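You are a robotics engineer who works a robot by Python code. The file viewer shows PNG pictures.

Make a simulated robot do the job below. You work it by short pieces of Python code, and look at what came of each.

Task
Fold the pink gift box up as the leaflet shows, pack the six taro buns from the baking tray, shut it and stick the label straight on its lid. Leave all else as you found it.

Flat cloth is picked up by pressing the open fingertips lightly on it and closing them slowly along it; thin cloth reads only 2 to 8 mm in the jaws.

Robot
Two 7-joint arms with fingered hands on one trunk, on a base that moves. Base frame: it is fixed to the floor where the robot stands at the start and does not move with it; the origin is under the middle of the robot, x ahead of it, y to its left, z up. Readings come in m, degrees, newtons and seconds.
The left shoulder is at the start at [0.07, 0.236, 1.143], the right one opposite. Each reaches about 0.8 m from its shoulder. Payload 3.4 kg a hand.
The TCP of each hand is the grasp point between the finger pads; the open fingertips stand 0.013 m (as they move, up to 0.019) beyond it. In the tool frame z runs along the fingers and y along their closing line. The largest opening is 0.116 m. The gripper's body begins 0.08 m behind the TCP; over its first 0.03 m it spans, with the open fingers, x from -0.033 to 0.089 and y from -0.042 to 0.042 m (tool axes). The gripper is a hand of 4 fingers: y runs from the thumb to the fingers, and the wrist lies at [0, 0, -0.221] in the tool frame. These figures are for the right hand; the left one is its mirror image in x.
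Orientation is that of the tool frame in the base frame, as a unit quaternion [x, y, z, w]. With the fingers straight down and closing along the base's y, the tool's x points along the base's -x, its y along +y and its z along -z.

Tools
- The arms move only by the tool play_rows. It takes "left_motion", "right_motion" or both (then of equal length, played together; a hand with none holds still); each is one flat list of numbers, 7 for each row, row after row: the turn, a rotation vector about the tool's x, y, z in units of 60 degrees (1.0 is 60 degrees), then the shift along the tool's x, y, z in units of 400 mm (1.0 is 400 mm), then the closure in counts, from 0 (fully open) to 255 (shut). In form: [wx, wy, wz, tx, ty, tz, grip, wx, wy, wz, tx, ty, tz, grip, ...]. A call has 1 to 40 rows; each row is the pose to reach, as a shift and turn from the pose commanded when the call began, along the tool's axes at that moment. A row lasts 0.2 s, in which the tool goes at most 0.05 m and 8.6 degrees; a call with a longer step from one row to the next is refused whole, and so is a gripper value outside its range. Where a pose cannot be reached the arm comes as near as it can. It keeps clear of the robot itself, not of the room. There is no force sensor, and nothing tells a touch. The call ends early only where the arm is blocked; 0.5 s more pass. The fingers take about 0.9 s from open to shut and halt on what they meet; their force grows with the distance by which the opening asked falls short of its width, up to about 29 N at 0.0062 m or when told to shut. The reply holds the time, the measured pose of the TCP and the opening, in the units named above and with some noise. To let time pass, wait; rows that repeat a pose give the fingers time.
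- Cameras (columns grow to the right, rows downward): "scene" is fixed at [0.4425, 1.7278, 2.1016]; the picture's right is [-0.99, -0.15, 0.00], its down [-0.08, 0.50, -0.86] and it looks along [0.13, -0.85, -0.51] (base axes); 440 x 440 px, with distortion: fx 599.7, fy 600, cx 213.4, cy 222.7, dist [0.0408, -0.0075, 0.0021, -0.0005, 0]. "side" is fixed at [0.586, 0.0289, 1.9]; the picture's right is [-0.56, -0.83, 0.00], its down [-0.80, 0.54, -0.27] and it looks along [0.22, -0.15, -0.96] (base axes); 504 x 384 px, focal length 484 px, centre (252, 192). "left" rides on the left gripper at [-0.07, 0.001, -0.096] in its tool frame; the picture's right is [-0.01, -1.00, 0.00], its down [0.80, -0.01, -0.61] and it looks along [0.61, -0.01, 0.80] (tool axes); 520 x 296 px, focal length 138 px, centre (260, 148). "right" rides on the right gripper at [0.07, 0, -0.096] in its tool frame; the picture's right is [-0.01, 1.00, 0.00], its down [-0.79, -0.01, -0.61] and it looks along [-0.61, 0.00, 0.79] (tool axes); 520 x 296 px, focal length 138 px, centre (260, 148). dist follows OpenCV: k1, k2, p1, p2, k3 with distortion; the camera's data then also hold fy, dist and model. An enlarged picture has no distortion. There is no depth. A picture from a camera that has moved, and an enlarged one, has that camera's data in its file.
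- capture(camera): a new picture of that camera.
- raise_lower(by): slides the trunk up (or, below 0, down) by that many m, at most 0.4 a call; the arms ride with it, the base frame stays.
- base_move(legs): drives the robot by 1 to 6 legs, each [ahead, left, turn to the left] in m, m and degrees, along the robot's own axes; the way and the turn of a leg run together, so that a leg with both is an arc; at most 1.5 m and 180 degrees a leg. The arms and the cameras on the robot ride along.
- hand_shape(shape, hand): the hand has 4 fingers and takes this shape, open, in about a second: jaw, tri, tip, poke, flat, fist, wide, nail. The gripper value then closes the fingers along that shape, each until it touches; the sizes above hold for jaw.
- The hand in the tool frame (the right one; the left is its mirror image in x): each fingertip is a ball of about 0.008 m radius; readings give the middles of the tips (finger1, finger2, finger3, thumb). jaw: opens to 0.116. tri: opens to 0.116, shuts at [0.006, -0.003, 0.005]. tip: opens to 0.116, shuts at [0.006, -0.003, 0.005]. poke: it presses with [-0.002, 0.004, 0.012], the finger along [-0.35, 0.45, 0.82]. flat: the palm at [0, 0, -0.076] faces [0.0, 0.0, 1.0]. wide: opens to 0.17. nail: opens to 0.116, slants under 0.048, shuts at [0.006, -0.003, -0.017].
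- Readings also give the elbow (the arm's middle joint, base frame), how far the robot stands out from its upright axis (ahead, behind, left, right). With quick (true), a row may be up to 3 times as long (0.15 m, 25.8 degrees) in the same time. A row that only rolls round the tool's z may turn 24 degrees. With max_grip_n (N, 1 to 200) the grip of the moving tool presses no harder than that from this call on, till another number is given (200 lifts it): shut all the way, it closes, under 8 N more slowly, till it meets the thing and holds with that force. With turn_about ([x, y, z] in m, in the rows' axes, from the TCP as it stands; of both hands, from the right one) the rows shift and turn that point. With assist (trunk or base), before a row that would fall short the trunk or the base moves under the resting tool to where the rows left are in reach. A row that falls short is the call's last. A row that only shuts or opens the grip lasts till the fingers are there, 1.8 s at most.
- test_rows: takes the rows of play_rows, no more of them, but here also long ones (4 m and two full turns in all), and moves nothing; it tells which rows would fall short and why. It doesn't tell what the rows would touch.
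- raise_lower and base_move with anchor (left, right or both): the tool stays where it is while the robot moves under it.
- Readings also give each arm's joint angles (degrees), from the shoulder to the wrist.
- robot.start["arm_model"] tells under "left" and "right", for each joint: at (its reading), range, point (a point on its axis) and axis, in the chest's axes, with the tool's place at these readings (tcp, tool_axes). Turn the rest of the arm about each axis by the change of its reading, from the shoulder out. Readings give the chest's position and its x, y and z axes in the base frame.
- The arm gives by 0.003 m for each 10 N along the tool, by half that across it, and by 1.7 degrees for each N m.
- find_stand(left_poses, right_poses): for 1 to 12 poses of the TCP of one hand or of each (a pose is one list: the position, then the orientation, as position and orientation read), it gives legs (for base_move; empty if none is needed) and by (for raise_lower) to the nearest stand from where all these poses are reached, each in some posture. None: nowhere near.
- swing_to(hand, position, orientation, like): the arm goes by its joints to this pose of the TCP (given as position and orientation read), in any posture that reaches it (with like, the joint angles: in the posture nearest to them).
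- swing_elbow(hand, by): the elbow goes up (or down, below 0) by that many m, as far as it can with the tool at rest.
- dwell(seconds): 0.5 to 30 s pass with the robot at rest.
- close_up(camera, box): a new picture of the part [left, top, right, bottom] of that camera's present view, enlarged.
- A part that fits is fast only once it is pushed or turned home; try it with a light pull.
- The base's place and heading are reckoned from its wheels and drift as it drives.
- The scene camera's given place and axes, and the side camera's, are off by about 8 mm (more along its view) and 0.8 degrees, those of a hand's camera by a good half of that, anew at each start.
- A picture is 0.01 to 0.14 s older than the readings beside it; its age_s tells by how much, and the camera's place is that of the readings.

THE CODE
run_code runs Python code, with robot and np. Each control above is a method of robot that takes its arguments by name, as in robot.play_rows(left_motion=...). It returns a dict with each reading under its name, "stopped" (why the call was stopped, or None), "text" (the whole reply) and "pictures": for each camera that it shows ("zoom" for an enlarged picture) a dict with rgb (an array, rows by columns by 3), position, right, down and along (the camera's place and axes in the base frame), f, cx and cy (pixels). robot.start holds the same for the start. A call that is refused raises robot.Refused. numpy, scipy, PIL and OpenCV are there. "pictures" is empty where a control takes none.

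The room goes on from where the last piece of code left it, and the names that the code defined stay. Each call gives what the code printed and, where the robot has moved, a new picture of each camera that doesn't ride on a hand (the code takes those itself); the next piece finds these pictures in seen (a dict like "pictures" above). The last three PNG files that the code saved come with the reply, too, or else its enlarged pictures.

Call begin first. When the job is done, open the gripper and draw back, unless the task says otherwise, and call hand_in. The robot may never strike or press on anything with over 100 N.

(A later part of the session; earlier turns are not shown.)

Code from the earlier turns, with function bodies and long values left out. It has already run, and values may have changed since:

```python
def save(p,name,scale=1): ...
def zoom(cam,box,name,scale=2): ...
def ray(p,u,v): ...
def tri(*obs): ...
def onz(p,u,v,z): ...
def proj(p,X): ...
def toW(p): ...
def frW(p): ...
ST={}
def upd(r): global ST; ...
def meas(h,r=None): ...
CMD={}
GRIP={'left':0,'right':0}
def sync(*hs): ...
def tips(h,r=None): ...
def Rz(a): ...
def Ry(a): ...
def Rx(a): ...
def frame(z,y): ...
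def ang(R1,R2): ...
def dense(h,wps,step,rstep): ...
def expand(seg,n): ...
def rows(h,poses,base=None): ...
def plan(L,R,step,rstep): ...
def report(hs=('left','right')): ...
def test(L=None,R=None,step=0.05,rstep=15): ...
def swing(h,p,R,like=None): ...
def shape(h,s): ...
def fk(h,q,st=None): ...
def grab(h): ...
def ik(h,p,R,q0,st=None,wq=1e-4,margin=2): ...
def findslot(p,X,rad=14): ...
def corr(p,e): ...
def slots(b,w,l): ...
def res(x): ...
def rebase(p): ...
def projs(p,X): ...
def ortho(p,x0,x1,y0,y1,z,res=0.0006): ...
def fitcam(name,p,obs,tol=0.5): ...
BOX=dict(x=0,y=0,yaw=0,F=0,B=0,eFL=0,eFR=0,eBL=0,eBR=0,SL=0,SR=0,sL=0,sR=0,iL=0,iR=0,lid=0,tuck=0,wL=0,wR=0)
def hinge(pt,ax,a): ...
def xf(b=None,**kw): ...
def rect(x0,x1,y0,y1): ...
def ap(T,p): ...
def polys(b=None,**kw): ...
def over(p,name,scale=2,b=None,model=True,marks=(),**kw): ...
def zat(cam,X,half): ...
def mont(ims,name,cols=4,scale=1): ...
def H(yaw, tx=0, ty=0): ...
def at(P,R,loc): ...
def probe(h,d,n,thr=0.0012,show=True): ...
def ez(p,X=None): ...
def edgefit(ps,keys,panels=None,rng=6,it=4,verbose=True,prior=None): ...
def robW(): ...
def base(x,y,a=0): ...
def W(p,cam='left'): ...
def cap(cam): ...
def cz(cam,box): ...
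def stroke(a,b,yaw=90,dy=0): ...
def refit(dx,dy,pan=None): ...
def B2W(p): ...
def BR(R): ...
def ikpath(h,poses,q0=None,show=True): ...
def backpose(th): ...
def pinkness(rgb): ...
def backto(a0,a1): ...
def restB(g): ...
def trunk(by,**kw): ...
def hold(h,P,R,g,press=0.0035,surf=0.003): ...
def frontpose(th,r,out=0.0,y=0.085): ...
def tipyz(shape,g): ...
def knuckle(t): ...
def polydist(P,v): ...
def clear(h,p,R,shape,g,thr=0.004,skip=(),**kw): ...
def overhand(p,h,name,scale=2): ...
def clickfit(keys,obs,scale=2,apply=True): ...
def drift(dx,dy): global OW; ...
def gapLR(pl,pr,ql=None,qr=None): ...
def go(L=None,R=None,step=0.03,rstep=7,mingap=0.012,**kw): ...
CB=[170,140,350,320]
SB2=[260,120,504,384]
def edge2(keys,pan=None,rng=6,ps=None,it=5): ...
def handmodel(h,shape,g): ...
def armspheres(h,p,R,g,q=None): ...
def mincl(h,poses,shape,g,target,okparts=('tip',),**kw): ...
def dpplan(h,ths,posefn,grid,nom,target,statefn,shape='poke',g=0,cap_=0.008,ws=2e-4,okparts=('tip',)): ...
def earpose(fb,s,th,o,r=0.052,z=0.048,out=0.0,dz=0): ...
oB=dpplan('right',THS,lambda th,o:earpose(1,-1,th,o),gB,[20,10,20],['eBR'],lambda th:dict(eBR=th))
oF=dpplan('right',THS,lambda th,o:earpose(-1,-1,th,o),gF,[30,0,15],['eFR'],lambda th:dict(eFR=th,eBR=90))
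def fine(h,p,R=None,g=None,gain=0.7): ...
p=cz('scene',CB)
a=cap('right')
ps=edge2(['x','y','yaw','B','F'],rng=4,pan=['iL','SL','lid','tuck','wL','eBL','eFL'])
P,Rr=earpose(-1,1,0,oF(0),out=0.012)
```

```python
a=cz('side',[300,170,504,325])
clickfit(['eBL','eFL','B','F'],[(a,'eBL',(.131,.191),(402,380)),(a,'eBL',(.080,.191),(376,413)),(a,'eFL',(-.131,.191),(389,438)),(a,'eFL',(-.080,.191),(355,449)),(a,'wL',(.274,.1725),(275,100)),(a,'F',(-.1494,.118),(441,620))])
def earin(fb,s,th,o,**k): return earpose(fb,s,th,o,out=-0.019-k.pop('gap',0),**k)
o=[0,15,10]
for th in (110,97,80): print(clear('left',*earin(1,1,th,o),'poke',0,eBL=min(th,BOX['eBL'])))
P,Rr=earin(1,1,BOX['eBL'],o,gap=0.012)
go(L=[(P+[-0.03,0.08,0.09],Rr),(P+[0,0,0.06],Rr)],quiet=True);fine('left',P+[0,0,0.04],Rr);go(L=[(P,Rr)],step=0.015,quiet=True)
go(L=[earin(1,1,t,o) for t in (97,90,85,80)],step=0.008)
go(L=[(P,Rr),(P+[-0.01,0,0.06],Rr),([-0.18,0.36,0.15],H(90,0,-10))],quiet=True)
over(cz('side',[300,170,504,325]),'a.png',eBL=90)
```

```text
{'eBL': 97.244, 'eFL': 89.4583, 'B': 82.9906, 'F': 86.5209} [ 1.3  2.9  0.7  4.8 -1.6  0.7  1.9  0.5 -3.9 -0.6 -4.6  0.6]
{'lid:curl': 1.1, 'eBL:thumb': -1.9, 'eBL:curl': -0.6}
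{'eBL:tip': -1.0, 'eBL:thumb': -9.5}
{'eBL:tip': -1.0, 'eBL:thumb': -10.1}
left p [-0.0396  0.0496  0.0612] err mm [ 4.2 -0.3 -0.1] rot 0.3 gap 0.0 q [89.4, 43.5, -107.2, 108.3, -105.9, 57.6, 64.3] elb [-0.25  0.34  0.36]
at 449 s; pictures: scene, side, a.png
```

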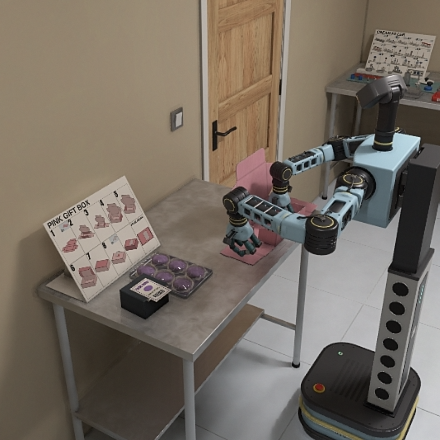

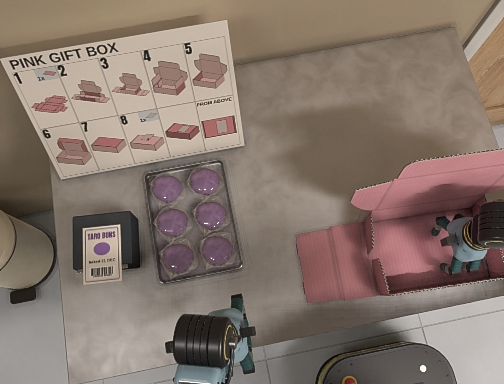

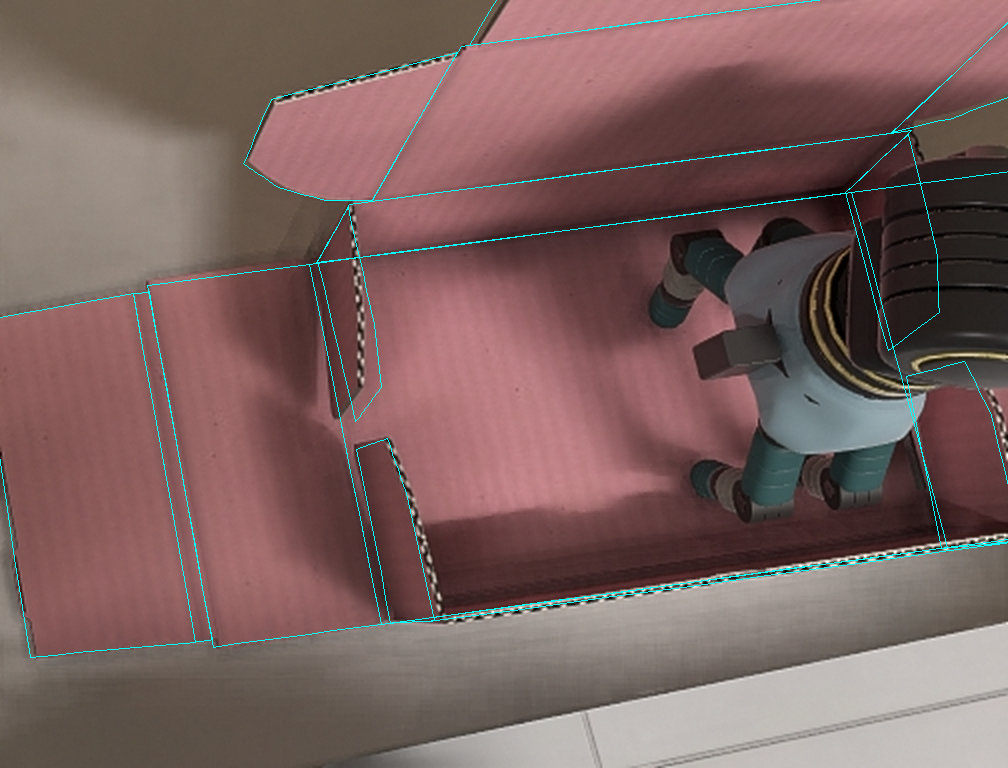

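```python
BOX['eBL']=83
go(R=[(CMD['right'][0]+[0,0,0.015],None),(CMD['right'][0]+[-0.01,0,0.11],None),([-0.12,-0.40,0.14],H(20))],step=0.025,quiet=True)
shape('left','jaw');go(L=[(None,None,130)],quiet=True)
a=cz('side',[330,170,504,303]);ps=edge2(['x','y','yaw'],rng=4,pan=['iL','SL','iR','SR']);over(a,'a.png')
def gsep(sep): return float(np.clip(255*(1-(sep-0.016)/0.116),0,255))
def sidept(s,u,z,x=0): return B2W([x,s*(0.1215-u),z])
def sideR(s,al): return BR(H(0 if s<0 else 180,0,-s*al))
def liftpose(s,th,out=0.0,g=170,r=0.130):
    t=np.radians(th);al=np.interp(th,[0,40,90,120],[68,60,42,30]);R=sideR(s,al)
    u=-r*np.cos(t)-(0.0098+out)*np.sin(t);z=0.0015+r*np.sin(t)-(0.0098+out)*np.cos(t)
    return at(sidept(s,u,z),R,[0,-0.0273,0.0045]),R
for th in (0,20,45,70,90): print(th,clear('right',*liftpose(-1,th),'jaw',170,SR=th))
ikpath('right',[liftpose(-1,t) for t in (0,30,60,90)]);print(liftpose(-1,0)[0])
```

```text
{'x': -0.0786, 'y': -0.0681, 'yaw': -2.9541} n [66, 73] med 0.68
0 {'iR:mid-': -1.4, 'iR:tip-': -1.2}
20 {'iR:mid-': 2.9, 'iR:tip-': -1.1}
45 {'iR:tip-': -1.0}
70 {'iR:tip-': -0.9}
90 {'iR:tip-': -0.7}
[  23.   61.  -45.   75.  140.  -73. -110.] 0.0 0.0 elb [-0.38 -0.53  0.24]
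[ 26.  71. -44.  92. 137. -66. -96.] 0.0 0.0 elb [-0.39 -0.55  0.28]
[ 35.  72. -45. 106. 123. -63. -72.] 0.0 0.0 elb [-0.37 -0.55  0.29]
[ 49.  61. -51. 113. 102. -68. -46.] 0.0 0.0 elb [-0.32 -0.52  0.28]
[-0.0913 -0.3132  0.0187]
at 456 s; pictures: scene, side, a.png
```

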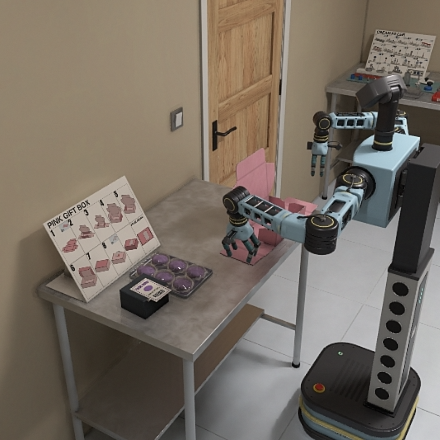

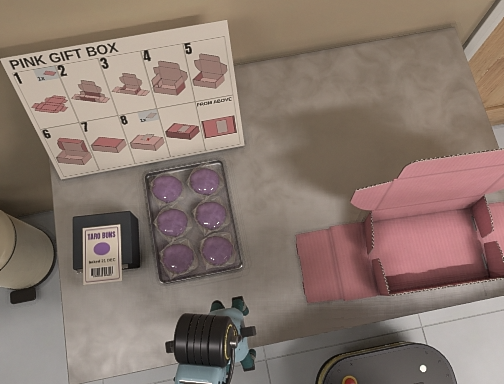

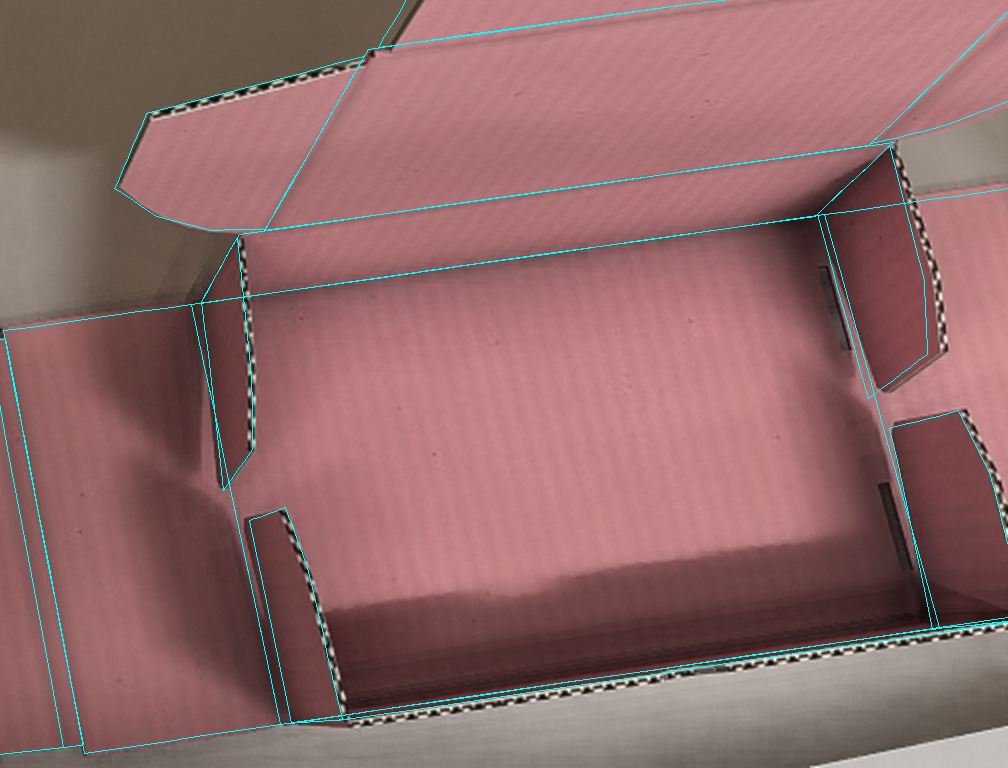

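```python
clickfit(['x','y','yaw','eBR','eFR','F'],[(a,'bot',(.0411,-.1149,.002),(836,308)),(a,'bot',(-.0411,-.1149,.002),(896,526)),(a,'SL',(.078,.193),(5,328)),(a,'SL',(-.078,.193),(85,753)),(a,'eBR',(.131,-.191),(944,351)),(a,'eFR',(-.131,-.191),(963,410)),(a,'F',(-.1494,.118),(347,722))])
go(L=[([-0.13,0.15,0.14],H(90),130),(B2W([-0.003,0.045,0.12]),BR(H(90)))],quiet=True)
hold('left',B2W([-0.003,0.045,0]),BR(H(90)),130,press=0.007)
P,Rr=liftpose(-1,0,out=0.006)
go(R=[(P+[0,-0.06,0.05],Rr,170),(P+[0,-0.045,0],Rr)],quiet=True);fine('right',P+[0,-0.035,0],Rr);print(tips('right'))
go(R=[(P,Rr)],step=0.012,quiet=True)
go(R=[liftpose(-1,t) for t in range(0,51,5)],step=0.015)
over(cap('right'),'a.png',SR=48)
```

```text
{'x': -0.0779, 'y': -0.0687, 'yaw': -2.9132, 'eBR': 89.2969, 'eFR': 87.6502, 'F': 85.459} [-1.1  1.2 -0.5  0.8 -0.1  1.2  1.2 -1.7 -0.2 -1.2  0.1  0.6  0.6 -0.5]
left p [-0.0774 -0.0251  0.0164] err mm [ 1.2 -1.5  7.1] rot 0.2 gap 0.0565 q [82.3, 20.3, -103.3, 90.9, -97.8, 74.1, 69.1] elb [-0.19  0.24  0.33]
[0.0128 0.0129 0.0124 0.0121]
[[-0.1088 -0.333   0.0365]
 [-0.072  -0.3361  0.0369]
 [-0.0722 -0.3558 -0.0132]
 [-0.1088 -0.3531 -0.0133]]
right p [-0.0884 -0.2699  0.1205] err mm [-0.2 -0.2  0.5] rot 0.5 gap 0.0379 q [41.0, 75.4, -56.5, 102.8, 133.6, -59.3, -83.8] elb [-0.38 -0.56  0.31]
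at 474 s; pictures: scene, side, a.png
```

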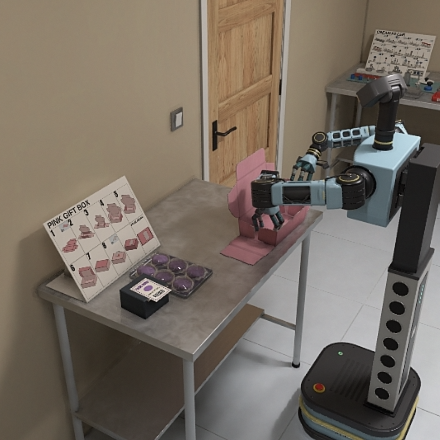

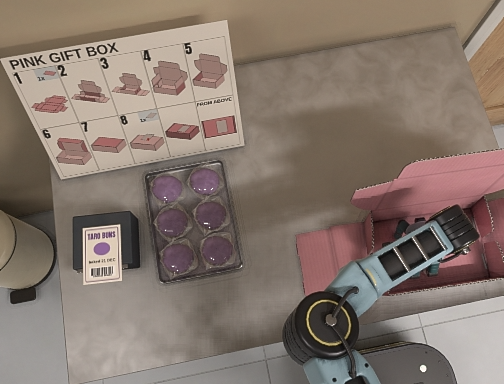

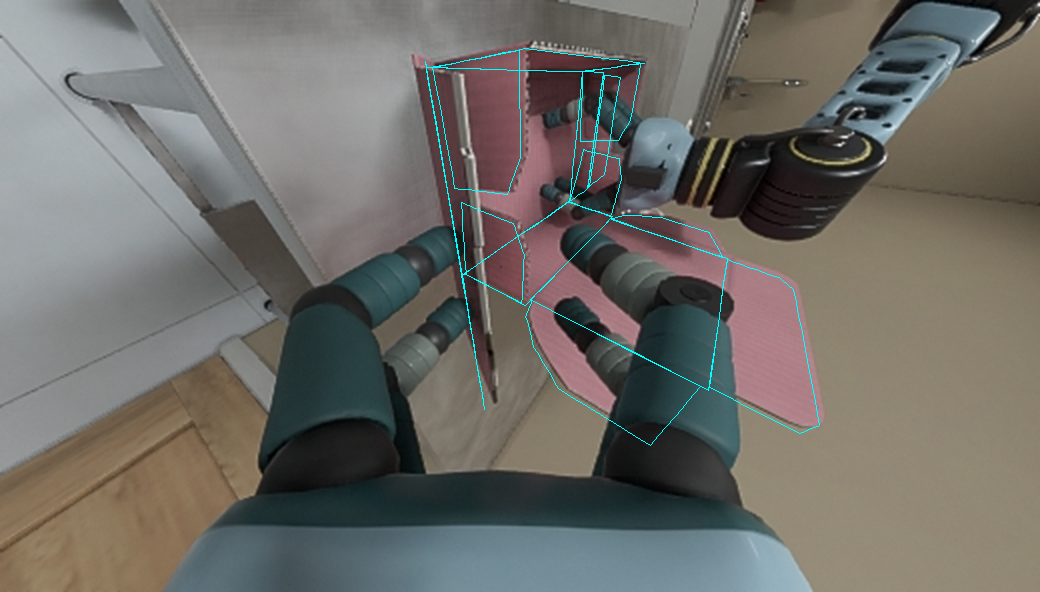

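```python
go(R=[liftpose(-1,t) for t in range(55,91,5)],step=0.015)
over(cap('right'),'a.png',SR=85,sR=5,iR=5)
go(R=[liftpose(-1,t,r=0.128) for t in (94,98,102)],step=0.012)
over(cap('right'),'b.png',SR=90,sR=14,iR=14);over(cz('scene',[230,170,330,270]),'c.png',SR=90,sR=14,iR=14)
```

```text
right p [-0.0843 -0.1836  0.1538] err mm [-0.6 -1.   0.7] rot 0.4 gap 0.0379 q [58.4, 63.6, -62.6, 113.4, 106.3, -62.5, -46.9] elb [-0.32 -0.53  0.3 ]
right p [-0.0829 -0.1549  0.148 ] err mm [-0.7 -0.8 -0.9] rot 0.4 gap 0.0384 q [62.0, 56.7, -65.3, 113.0, 98.6, -66.0, -37.9] elb [-0.3  -0.51  0.3 ]
at 478 s; pictures: scene, side, a.png, b.png, c.png
```

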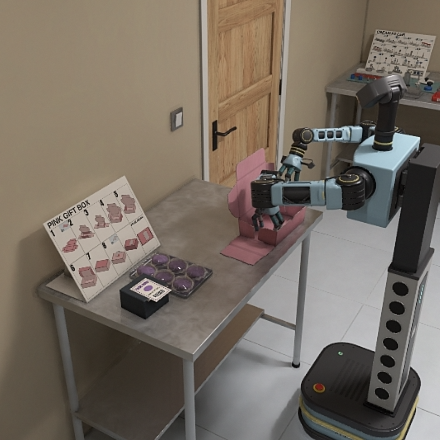

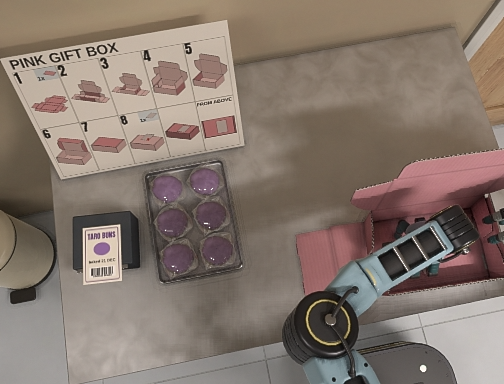

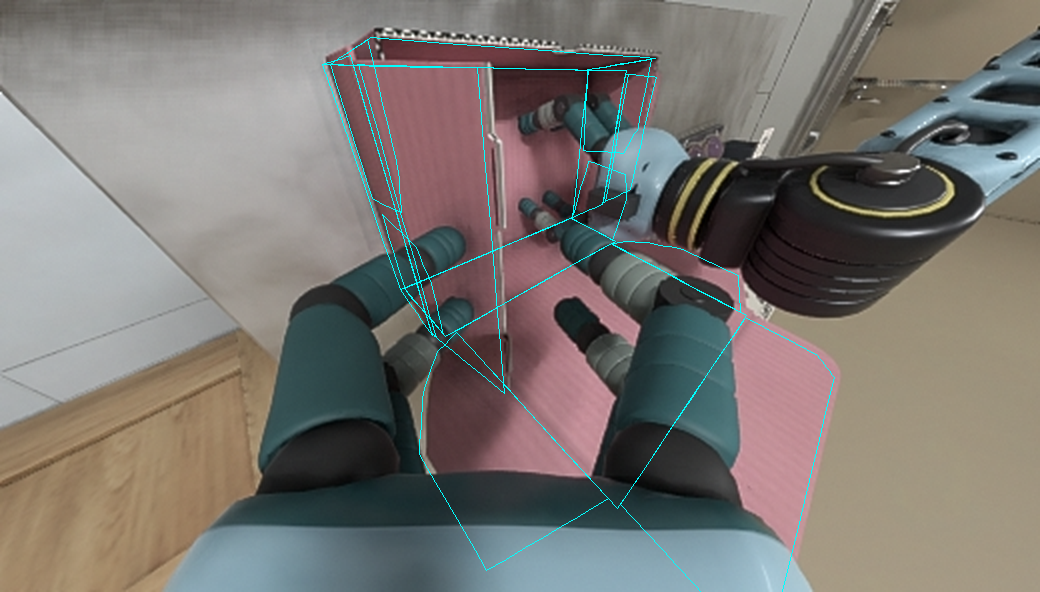

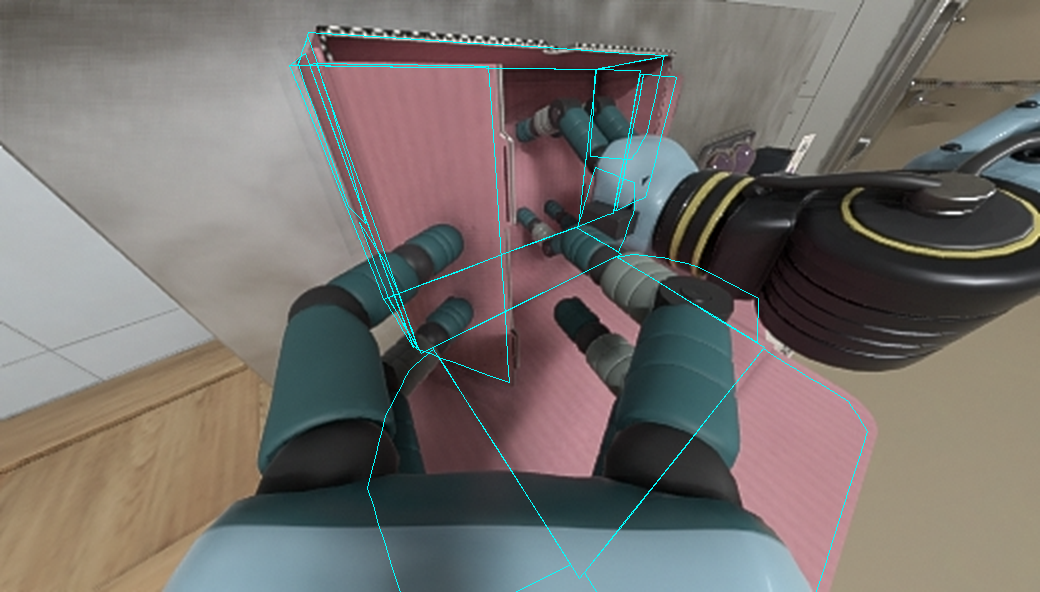

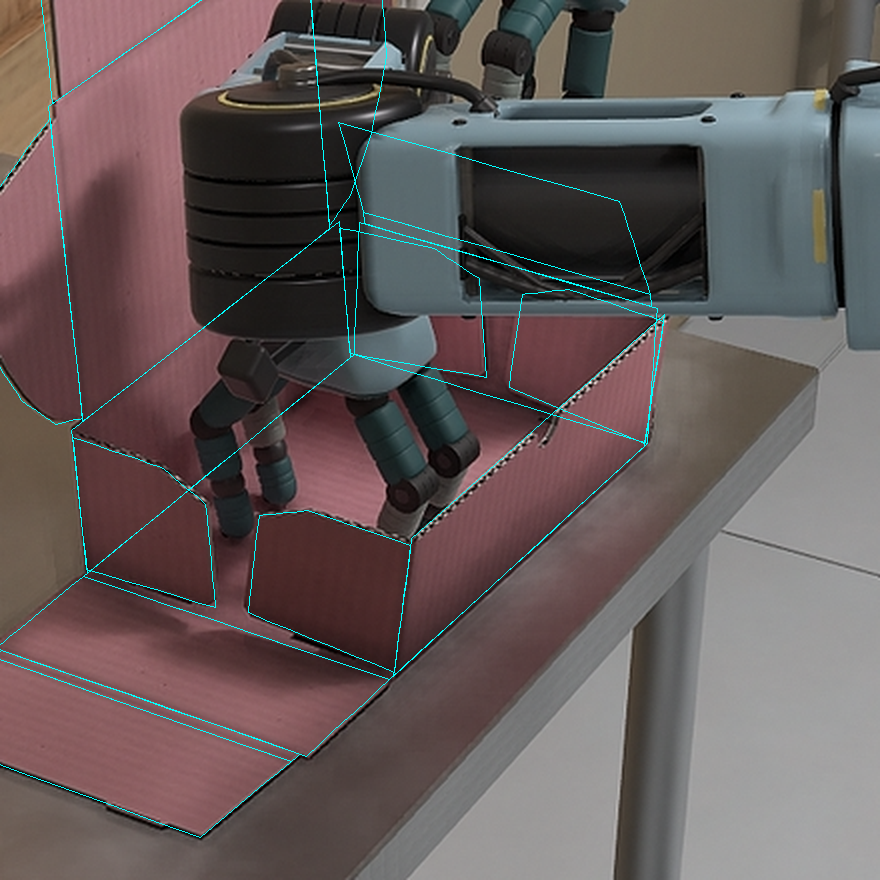

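```python
def Ipt(ph,d,out=0.0):
    f=np.radians(ph);h2=np.array([0.007*np.sin(f/2),0.073+0.007*np.cos(f/2)]);return h2+d*np.array([np.sin(f),np.cos(f)])+(0.0095+out)*np.array([-np.cos(f),np.sin(f)])
def pushpose(s,ph,d=0.05,out=0.0):
    al=np.interp(ph,[30,90],[38,25]);R=sideR(s,al);u,z=Ipt(ph,d,out);return at(sidept(s,u,z),R,[0,-0.0273,0.0045]),R
go(R=[pushpose(-1,t) for t in range(36,91,6)],step=0.012)
over(cap('right'),'a.png',SR=90,sR=45,iR=45)
go(R=[pushpose(-1,t,d=0.045) for t in (75,60,45)],step=0.015,quiet=True)
go(R=[liftpose(-1,t,r=0.12) for t in (96,88,80)]+[(liftpose(-1,76,r=0.165)[0],None)],step=0.015)
over(cap('right'),'b.png',SR=58,sR=18,iR=18);over(cz('scene',[230,170,330,270]),'c.png',SR=58,sR=18,iR=18)
```

```text
Traceback (most recent call last):
  File "code81", line 6, in <module>
    go(R=[pushpose(-1,t) for t in range(36,91,6)],step=0.012)
    ~~^^^^^^^^^^^^^^^^^^^^^^^^^^^^^^^^^^^^^^^^^^^^^^^^^^^^^^^
  File "code65", line 13, in go
    if g<mingap: raise RuntimeError('hands too near: row %d gap %.3f'%(i,g))
                 ^^^^^^^^^^^^^^^^^^^^^^^^^^^^^^^^^^^^^^^^^^^^^^^^^^^^^^^^^^^
RuntimeError: hands too near: row 8 gap 0.004
at 478 s; pictures: none, as the robot has not moved
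```

```python
def pushpose(s,ph,d=0.05,out=0.0):
    al=np.interp(ph,[30,90],[38,35]);R=sideR(s,al);u,z=Ipt(ph,d,out);return at(sidept(s,u,z),R,[0,-0.0115,0.0045]),R,240
go(R=[(CMD['right'][0]+[0,-0.002,0.022],None)],step=0.01,quiet=True)
over(cap('right'),'a.png',SR=58,sR=5,iR=5)
```

```text
at 479 s; pictures: scene, side, a.png
```

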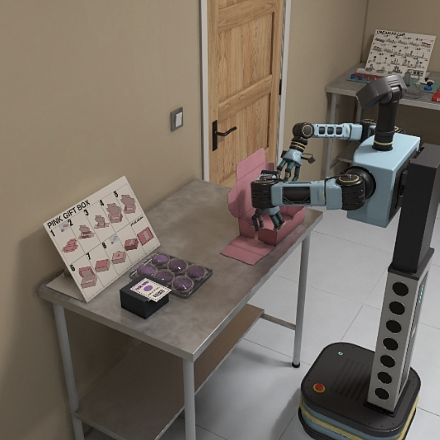

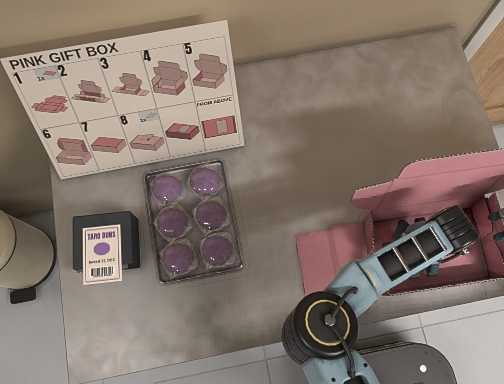

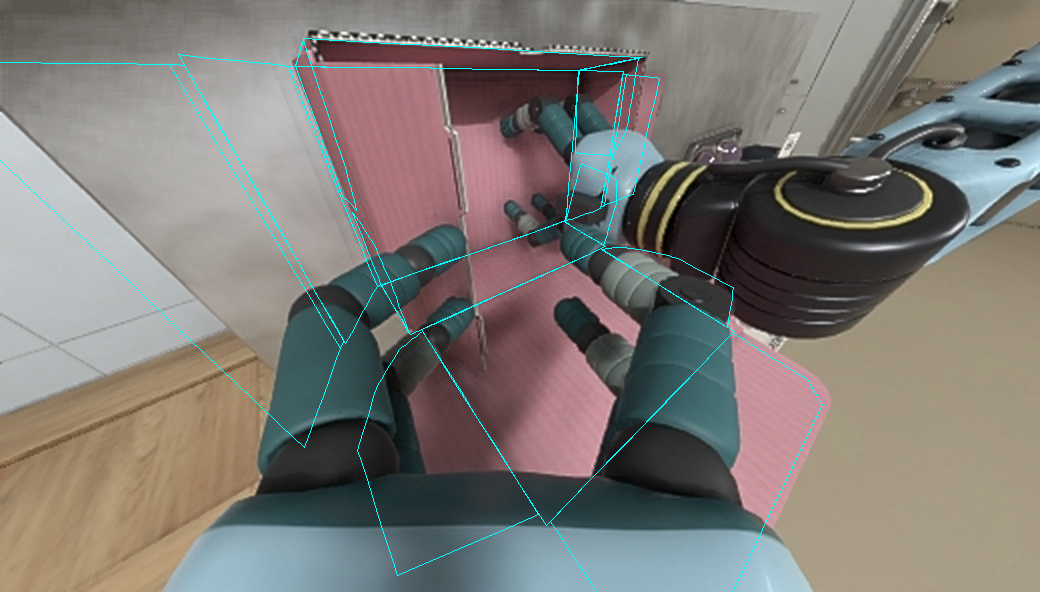

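```python
go(R=[liftpose(-1,98,r=0.135)]+[liftpose(-1,t,r=0.133) for t in range(92,44,-6)],step=0.015)
a=cap('right');over(a,'a.png',SR=54,sR=4,iR=4)
```

```text
right p [-0.0874 -0.2706  0.1213] err mm [ 0.9  1.  -1. ] rot 0.4 gap 0.0388 q [40.6, 74.7, -55.1, 102.1, 133.0, -60.8, -83.1] elb [-0.38 -0.56  0.31]
at 482 s; pictures: scene, side, a.png
```

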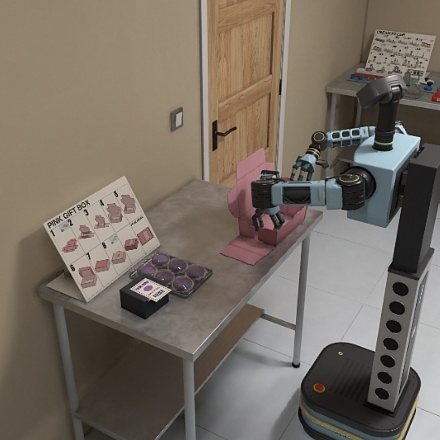

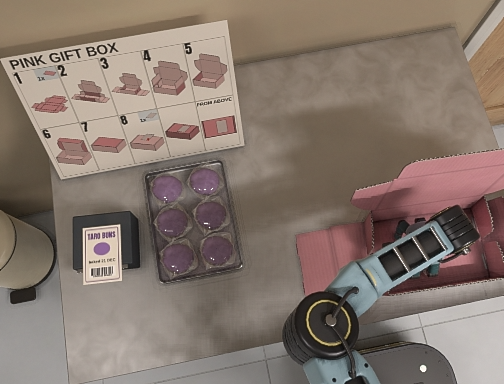

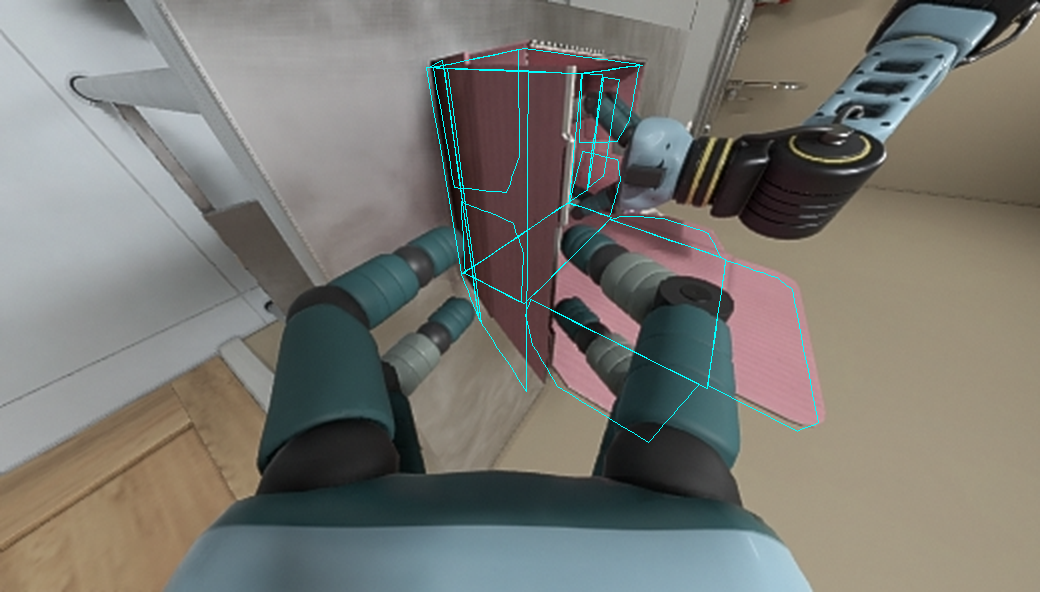

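```python
P,Rr=CMD['right'];go(R=[(P+[0,-0.04,0.03],None)],step=0.015,quiet=True)
def straddle(s,O,I):
    O=np.array(O);I=np.array(I);d=I-O;al=np.degrees(np.arctan2(d[1],d[0]));R=sideR(s,al);m=(O+I)/2
    return at(sidept(s,*m),R,[0,0,0.0045]),R,8*round(gsep(np.linalg.norm(d))/8)
def rollpose(s,ph,ou=-0.0092):
    d=np.interp(ph,[0,110,150,180],[0.05,0.05,0.046,0.042]);I=Ipt(ph,d)
    oz=np.interp(ph,[0,30,90,120,150,180],[0.053,0.053,0.05,0.046,0.041,0.036]);o=np.interp(ph,[5,30],[-0.03,ou])
    return straddle(s,(o,oz),I)
pre=[straddle(-1,(-0.112,0.040),(-0.087,0.116)),straddle(-1,(-0.092,0.040),(-0.067,0.116)),straddle(-1,(-0.06,0.05),(-0.035,0.126))]
BOX.update(SR=56,sR=8,iR=8)
print(clear('right',pre[0][0],pre[0][1],'jaw',pre[0][2]))
for ph in (5,30,45,60,75,90,105,120,135,150,165,180):
    p,R,g=rollpose(-1,ph);print(ph,g,clear('right',p,R,'jaw',g,SR=90,sR=ph/2,iR=ph/2),round(gapLR((*CMD['left'],130),(p,R,g)),3))
ikpath('right',[pre[0][:2]]+[rollpose(-1,t)[:2] for t in (5,60,120,180)]);
```

```text
{}
5 112 {'iR:tip+': -0.0} 0.107
30 112 {'eBR:tip-': 2.8, 'eFR:tip-': 1.0, 'SR:tip-': 0.1, 'iR:tip+': 0.2} 0.084
45 112 {'eBR:tip-': 2.8, 'eFR:tip-': 1.0, 'SR:tip-': 0.1, 'iR:tip+': 0.2} 0.07
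60 112 {'eBR:tip-': 3.2, 'eFR:tip-': 1.4, 'SR:tip-': 0.5, 'iR:tip+': 0.4} 0.059
75 120 {'eBR:tip-': 2.5, 'eFR:tip-': 0.7, 'SR:tip-': -0.2, 'iR:tip+': 0.0} 0.053
90 128 {'eBR:tip-': 2.1, 'eFR:tip-': 0.3, 'SR:tip-': -0.6, 'iR:tip+': -0.2} 0.051
105 136 {'eBR:tip-': 1.9, 'eFR:tip-': 0.2, 'SR:tip-': -0.8, 'iR:tip+': -0.3} 0.045
120 152 {'eBR:tip-': 0.9, 'eFR:tip-': -0.9, 'SR:tip-': -1.9, 'iR:tip+': -1.1} 0.039
135 168 {'eBR:tip-': 0.7, 'eFR:tip-': -1.1, 'SR:tip-': -2.0, 'iR:tip+': -1.4} 0.04
150 184 {'eBR:tip-': 1.7, 'eFR:tip-': -0.0, 'SR:tip-': -1.0, 'iR:tip+': -0.6} 0.045
165 208 {'eBR:tip-': 1.5, 'eFR:tip-': -0.3, 'SR:mid-': 3.8, 'SR:tip-': -1.3, 'iR:tip+': -0.9} 0.029
180 232 {'eBR:tip+': 2.8, 'eBR:tip-': 1.0, 'eFR:mid-': 3.9, 'eFR:tip-': -0.8, 'SR:mid-': 3.0, 'SR:tip-': -1.7, 'iR:tip+': -1.4} 0.018
[  29.   68.  -52.   85.  149.  -69. -106.] 0.0 0.0 elb [-0.38 -0.54  0.27]
[ 32.  63. -54.  95. 144. -57. -97.] 0.0 0.0 elb [-0.36 -0.53  0.26]
[ 46.  61. -63. 106. 111. -53. -63.] 0.0 0.0 elb [-0.33 -0.53  0.27]
[ 64.  44. -76. 107.  77. -79. -27.] 0.0 0.0 elb [-0.26 -0.47  0.28]
[ 70.  31. -86.  98.  68. -97. -19.] 0.0 0.0 elb [-0.22 -0.41  0.28]
at 483 s; pictures: scene, side
```

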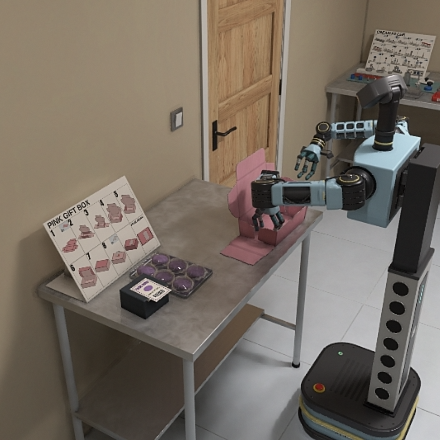

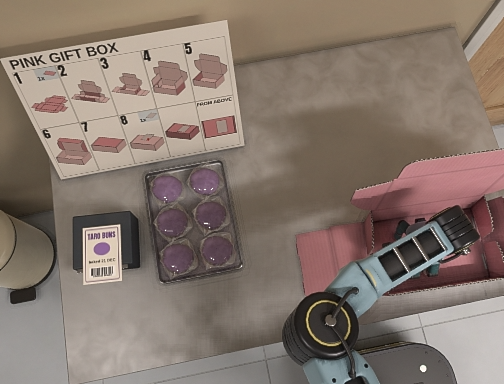

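```python
def rollpose(s,ph,ou=-0.0095):
    d=np.interp(ph,[0,110,150,180],[0.05,0.05,0.046,0.042]);I=Ipt(ph,d)
    oz=np.interp(ph,[0,30,90,120,150,180],[0.053,0.053,0.05,0.046,0.040,0.033]);o=np.interp(ph,[5,30],[-0.03,ou])
    return straddle(s,(o,oz),I)
p0=pre[0];go(R=[(p0[0]+[0,-0.035,0.03],p0[1],p0[2])],quiet=True);fine('right',p0[0],p0[1])
go(R=pre[1:]+[rollpose(-1,t) for t in range(5,61,5)],step=0.014)
over(cap('right'),'a.png',SR=90,sR=30,iR=30)
go(R=[rollpose(-1,t) for t in range(65,101,5)],step=0.014);print(ST['right_fingertips'])
over(cap('right'),'b.png',SR=90,sR=50,iR=50);over(cz('scene',[230,170,330,270]),'c.png',SR=90,sR=50,iR=50)
```

```text
right p [-0.0843 -0.178   0.0853] err mm [-0.9 -0.8  0.5] rot 0.5 gap 0.0646 q [54.5, 63.3, -73.1, 106.8, 115.4, -49.3, -65.0] elb [-0.33 -0.53  0.29]
right p [-0.0838 -0.1689  0.0676] err mm [-0.8 -0.3  0. ] rot 0.6 gap 0.0628 q [67.5, 52.8, -81.4, 109.7, 87.5, -64.7, -34.0] elb [-0.28 -0.5   0.3 ]
[[0.0184, 0.0421, 0.0048], [-0.0192, 0.0425, 0.0049], [-0.0192, -0.0371, 0.0054], [0.0191, -0.0383, 0.0039]]
at 493 s; pictures: scene, side, a.png, b.png, c.png
```

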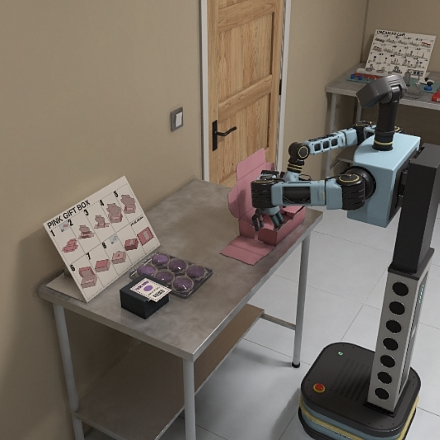

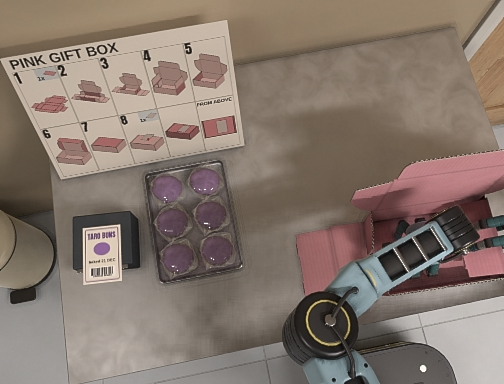

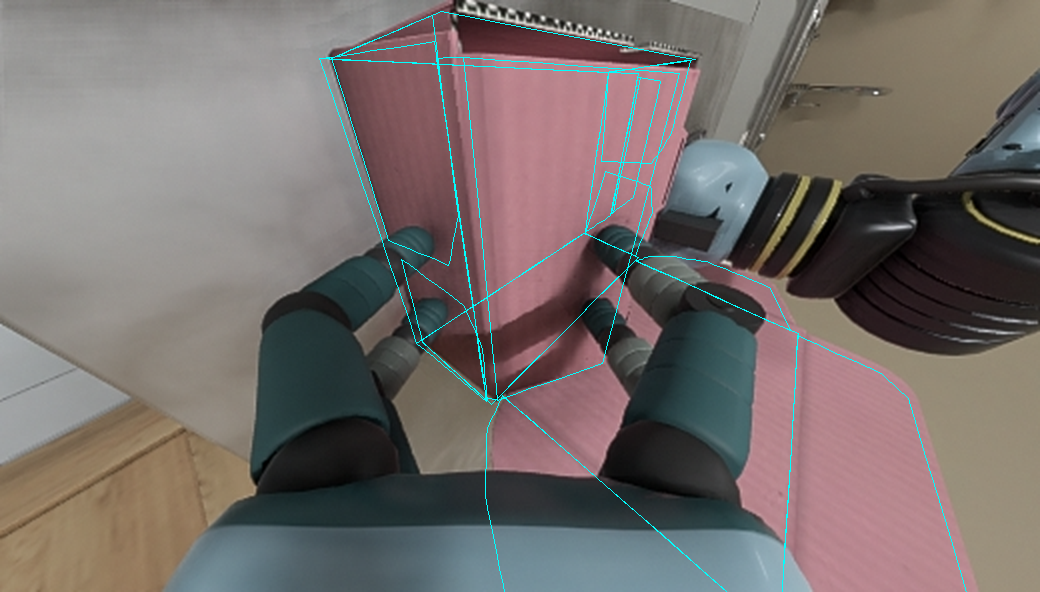

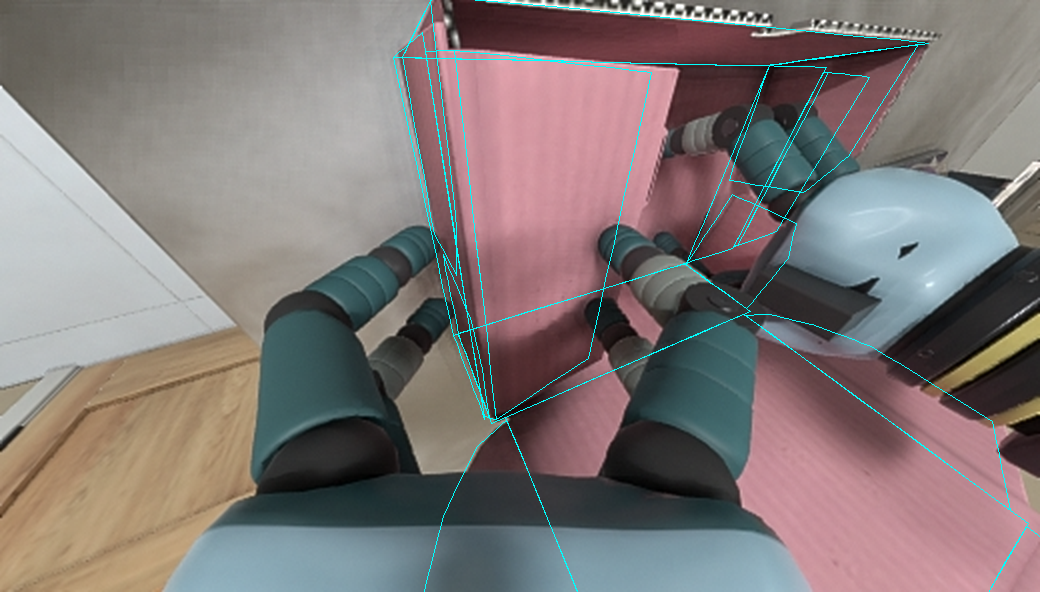

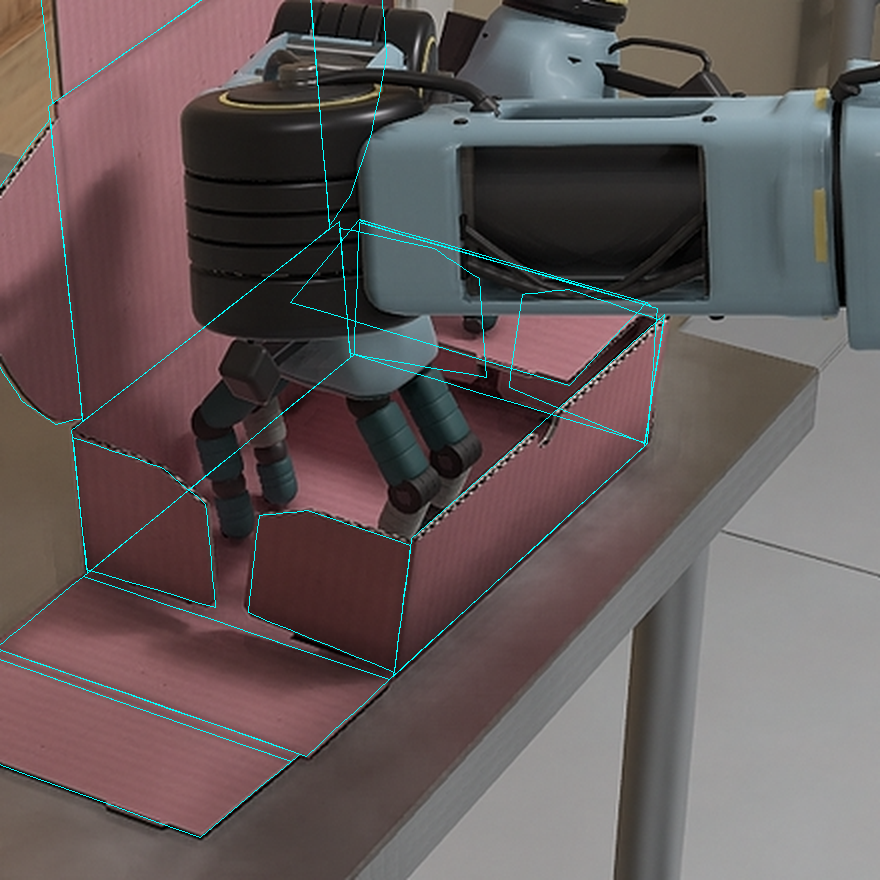

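```python
def Ipt(ph,d,out=0.0):
    f=np.radians(ph);a=np.radians(min(ph*0.85,90));h2=np.array([0.007*np.sin(a),0.073+0.007*np.cos(a)]);return h2+d*np.array([np.sin(f),np.cos(f)])+(0.0095+out)*np.array([-np.cos(f),np.sin(f)])
go(R=[rollpose(-1,t) for t in range(105,146,5)],step=0.014);print(ST['right_fingertips'],GRIP)
over(cap('right'),'a.png',SR=90,sR=90,iR=55);over(cz('scene',[230,170,330,270]),'b.png',SR=90,sR=90,iR=55)
```

```text
right p [-0.0842 -0.1734  0.0457] err mm [-0.9  0.7  0.5] rot 0.4 gap 0.0375 q [75.7, 36.8, -91.1, 103.6, 75.9, -83.9, -19.0] elb [-0.22 -0.44  0.31]
[[0.0188, 0.0279, 0.003], [-0.0189, 0.0268, 0.004], [-0.0193, -0.0235, 0.0021], [0.0194, -0.0223, 0.0033]] {'left': 130.0, 'right': 176.0}
at 496 s; pictures: scene, side, a.png, b.png
```

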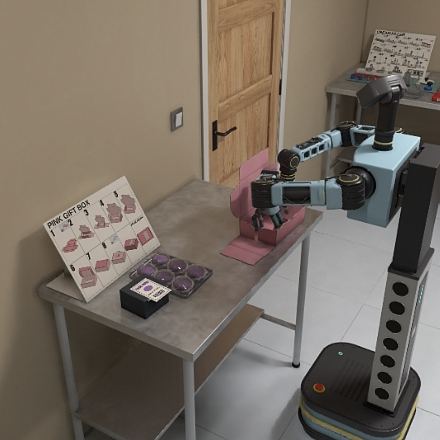

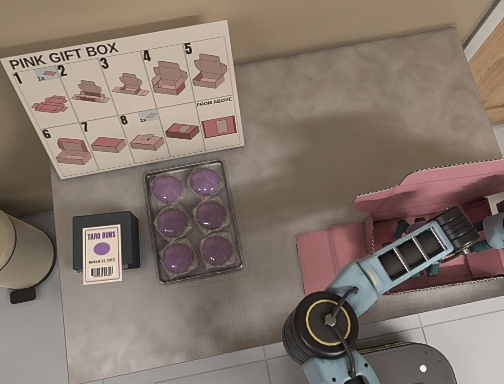

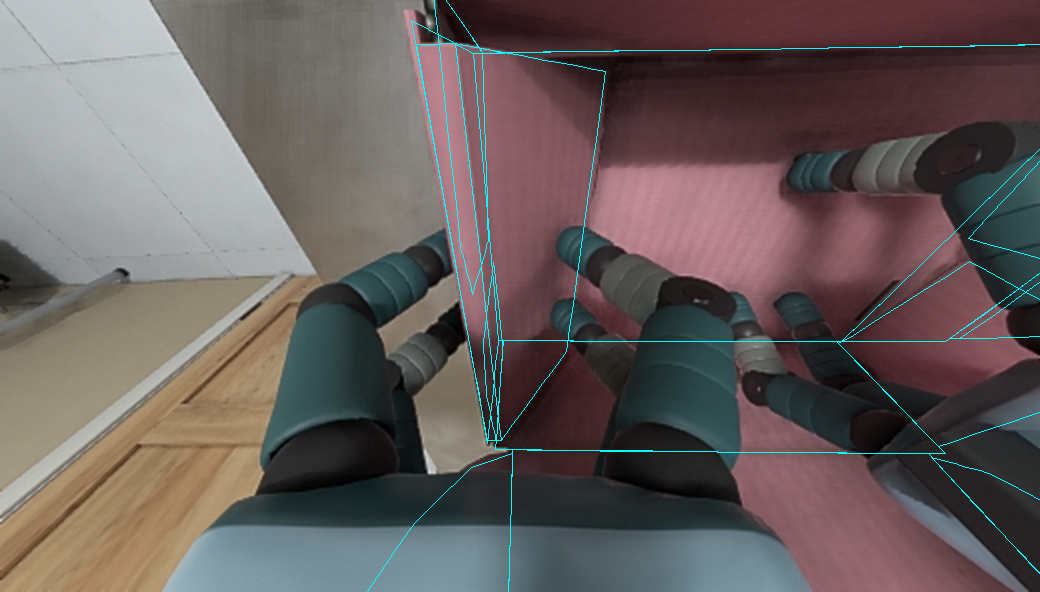

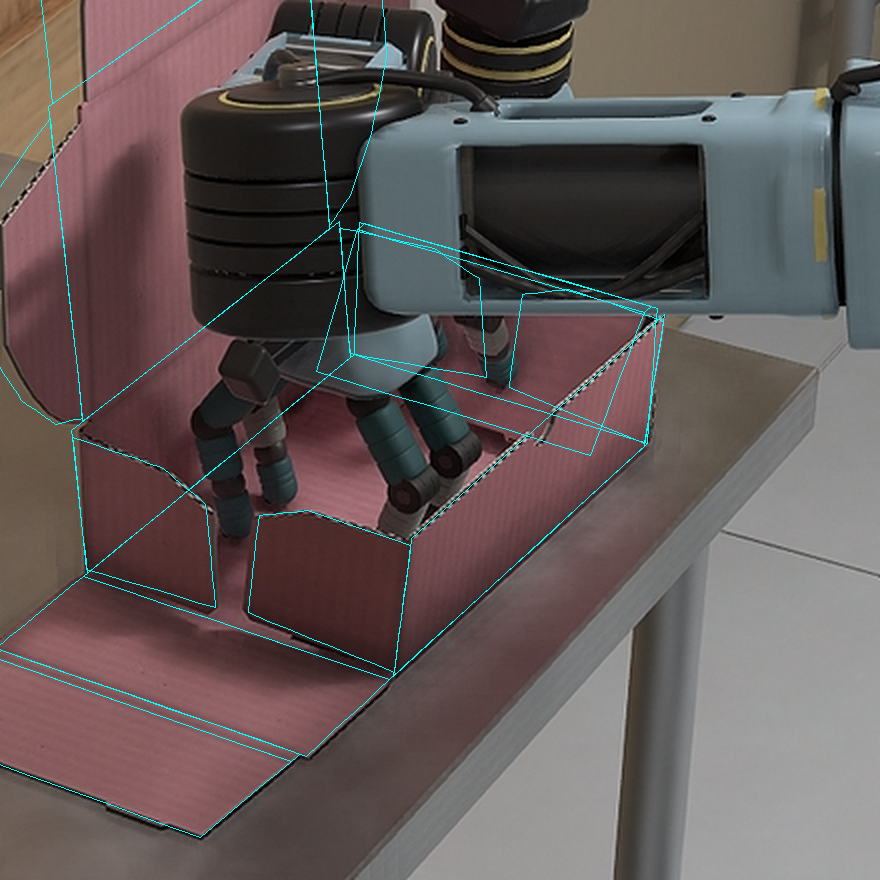

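```python
BOX.update(B=87)
go(R=[rollpose(-1,t) for t in range(150,181,5)],step=0.014);print(ST['right_fingertips'],GRIP)
over(cap('right'),'a.png',SR=90,sR=90,iR=90)
go(R=[(None,None,255),(None,None,255),(None,None,255)]);print(ST['right_fingertips'],GRIP)
save(cz('right',[150,0,410,148]),'b.png',2);save(cz('left',[195,160,325,234]),'c.png',2)
```

```text
right p [-0.0835 -0.182   0.0399] err mm [0.4 4.2 3.4] rot 0.5 gap 0.0225 q [75.9, 35.9, -92.3, 102.4, 74.9, -86.2, -19.2] elb [-0.22 -0.43  0.31]
[[0.0189, 0.0077, -0.0013], [-0.0192, 0.008, -0.0011], [-0.0191, -0.0111, 0.0012], [0.0192, -0.0111, 0.0004]] {'left': 130.0, 'right': 232.0}
right p [-0.0835 -0.182   0.0399] err mm [0.4 4.2 3.4] rot 0.5 gap 0.0225 q [75.9, 35.9, -92.3, 102.4, 75.0, -86.2, -19.2] elb [-0.22 -0.43  0.31]
[[0.0189, 0.0077, -0.0013], [-0.0192, 0.008, -0.0011], [-0.0189, -0.0101, 0.0005], [0.0192, -0.0111, 0.0004]] {'left': 130.0, 'right': 255.0}
at 499 s; pictures: scene, side, a.png, b.png, c.png
```

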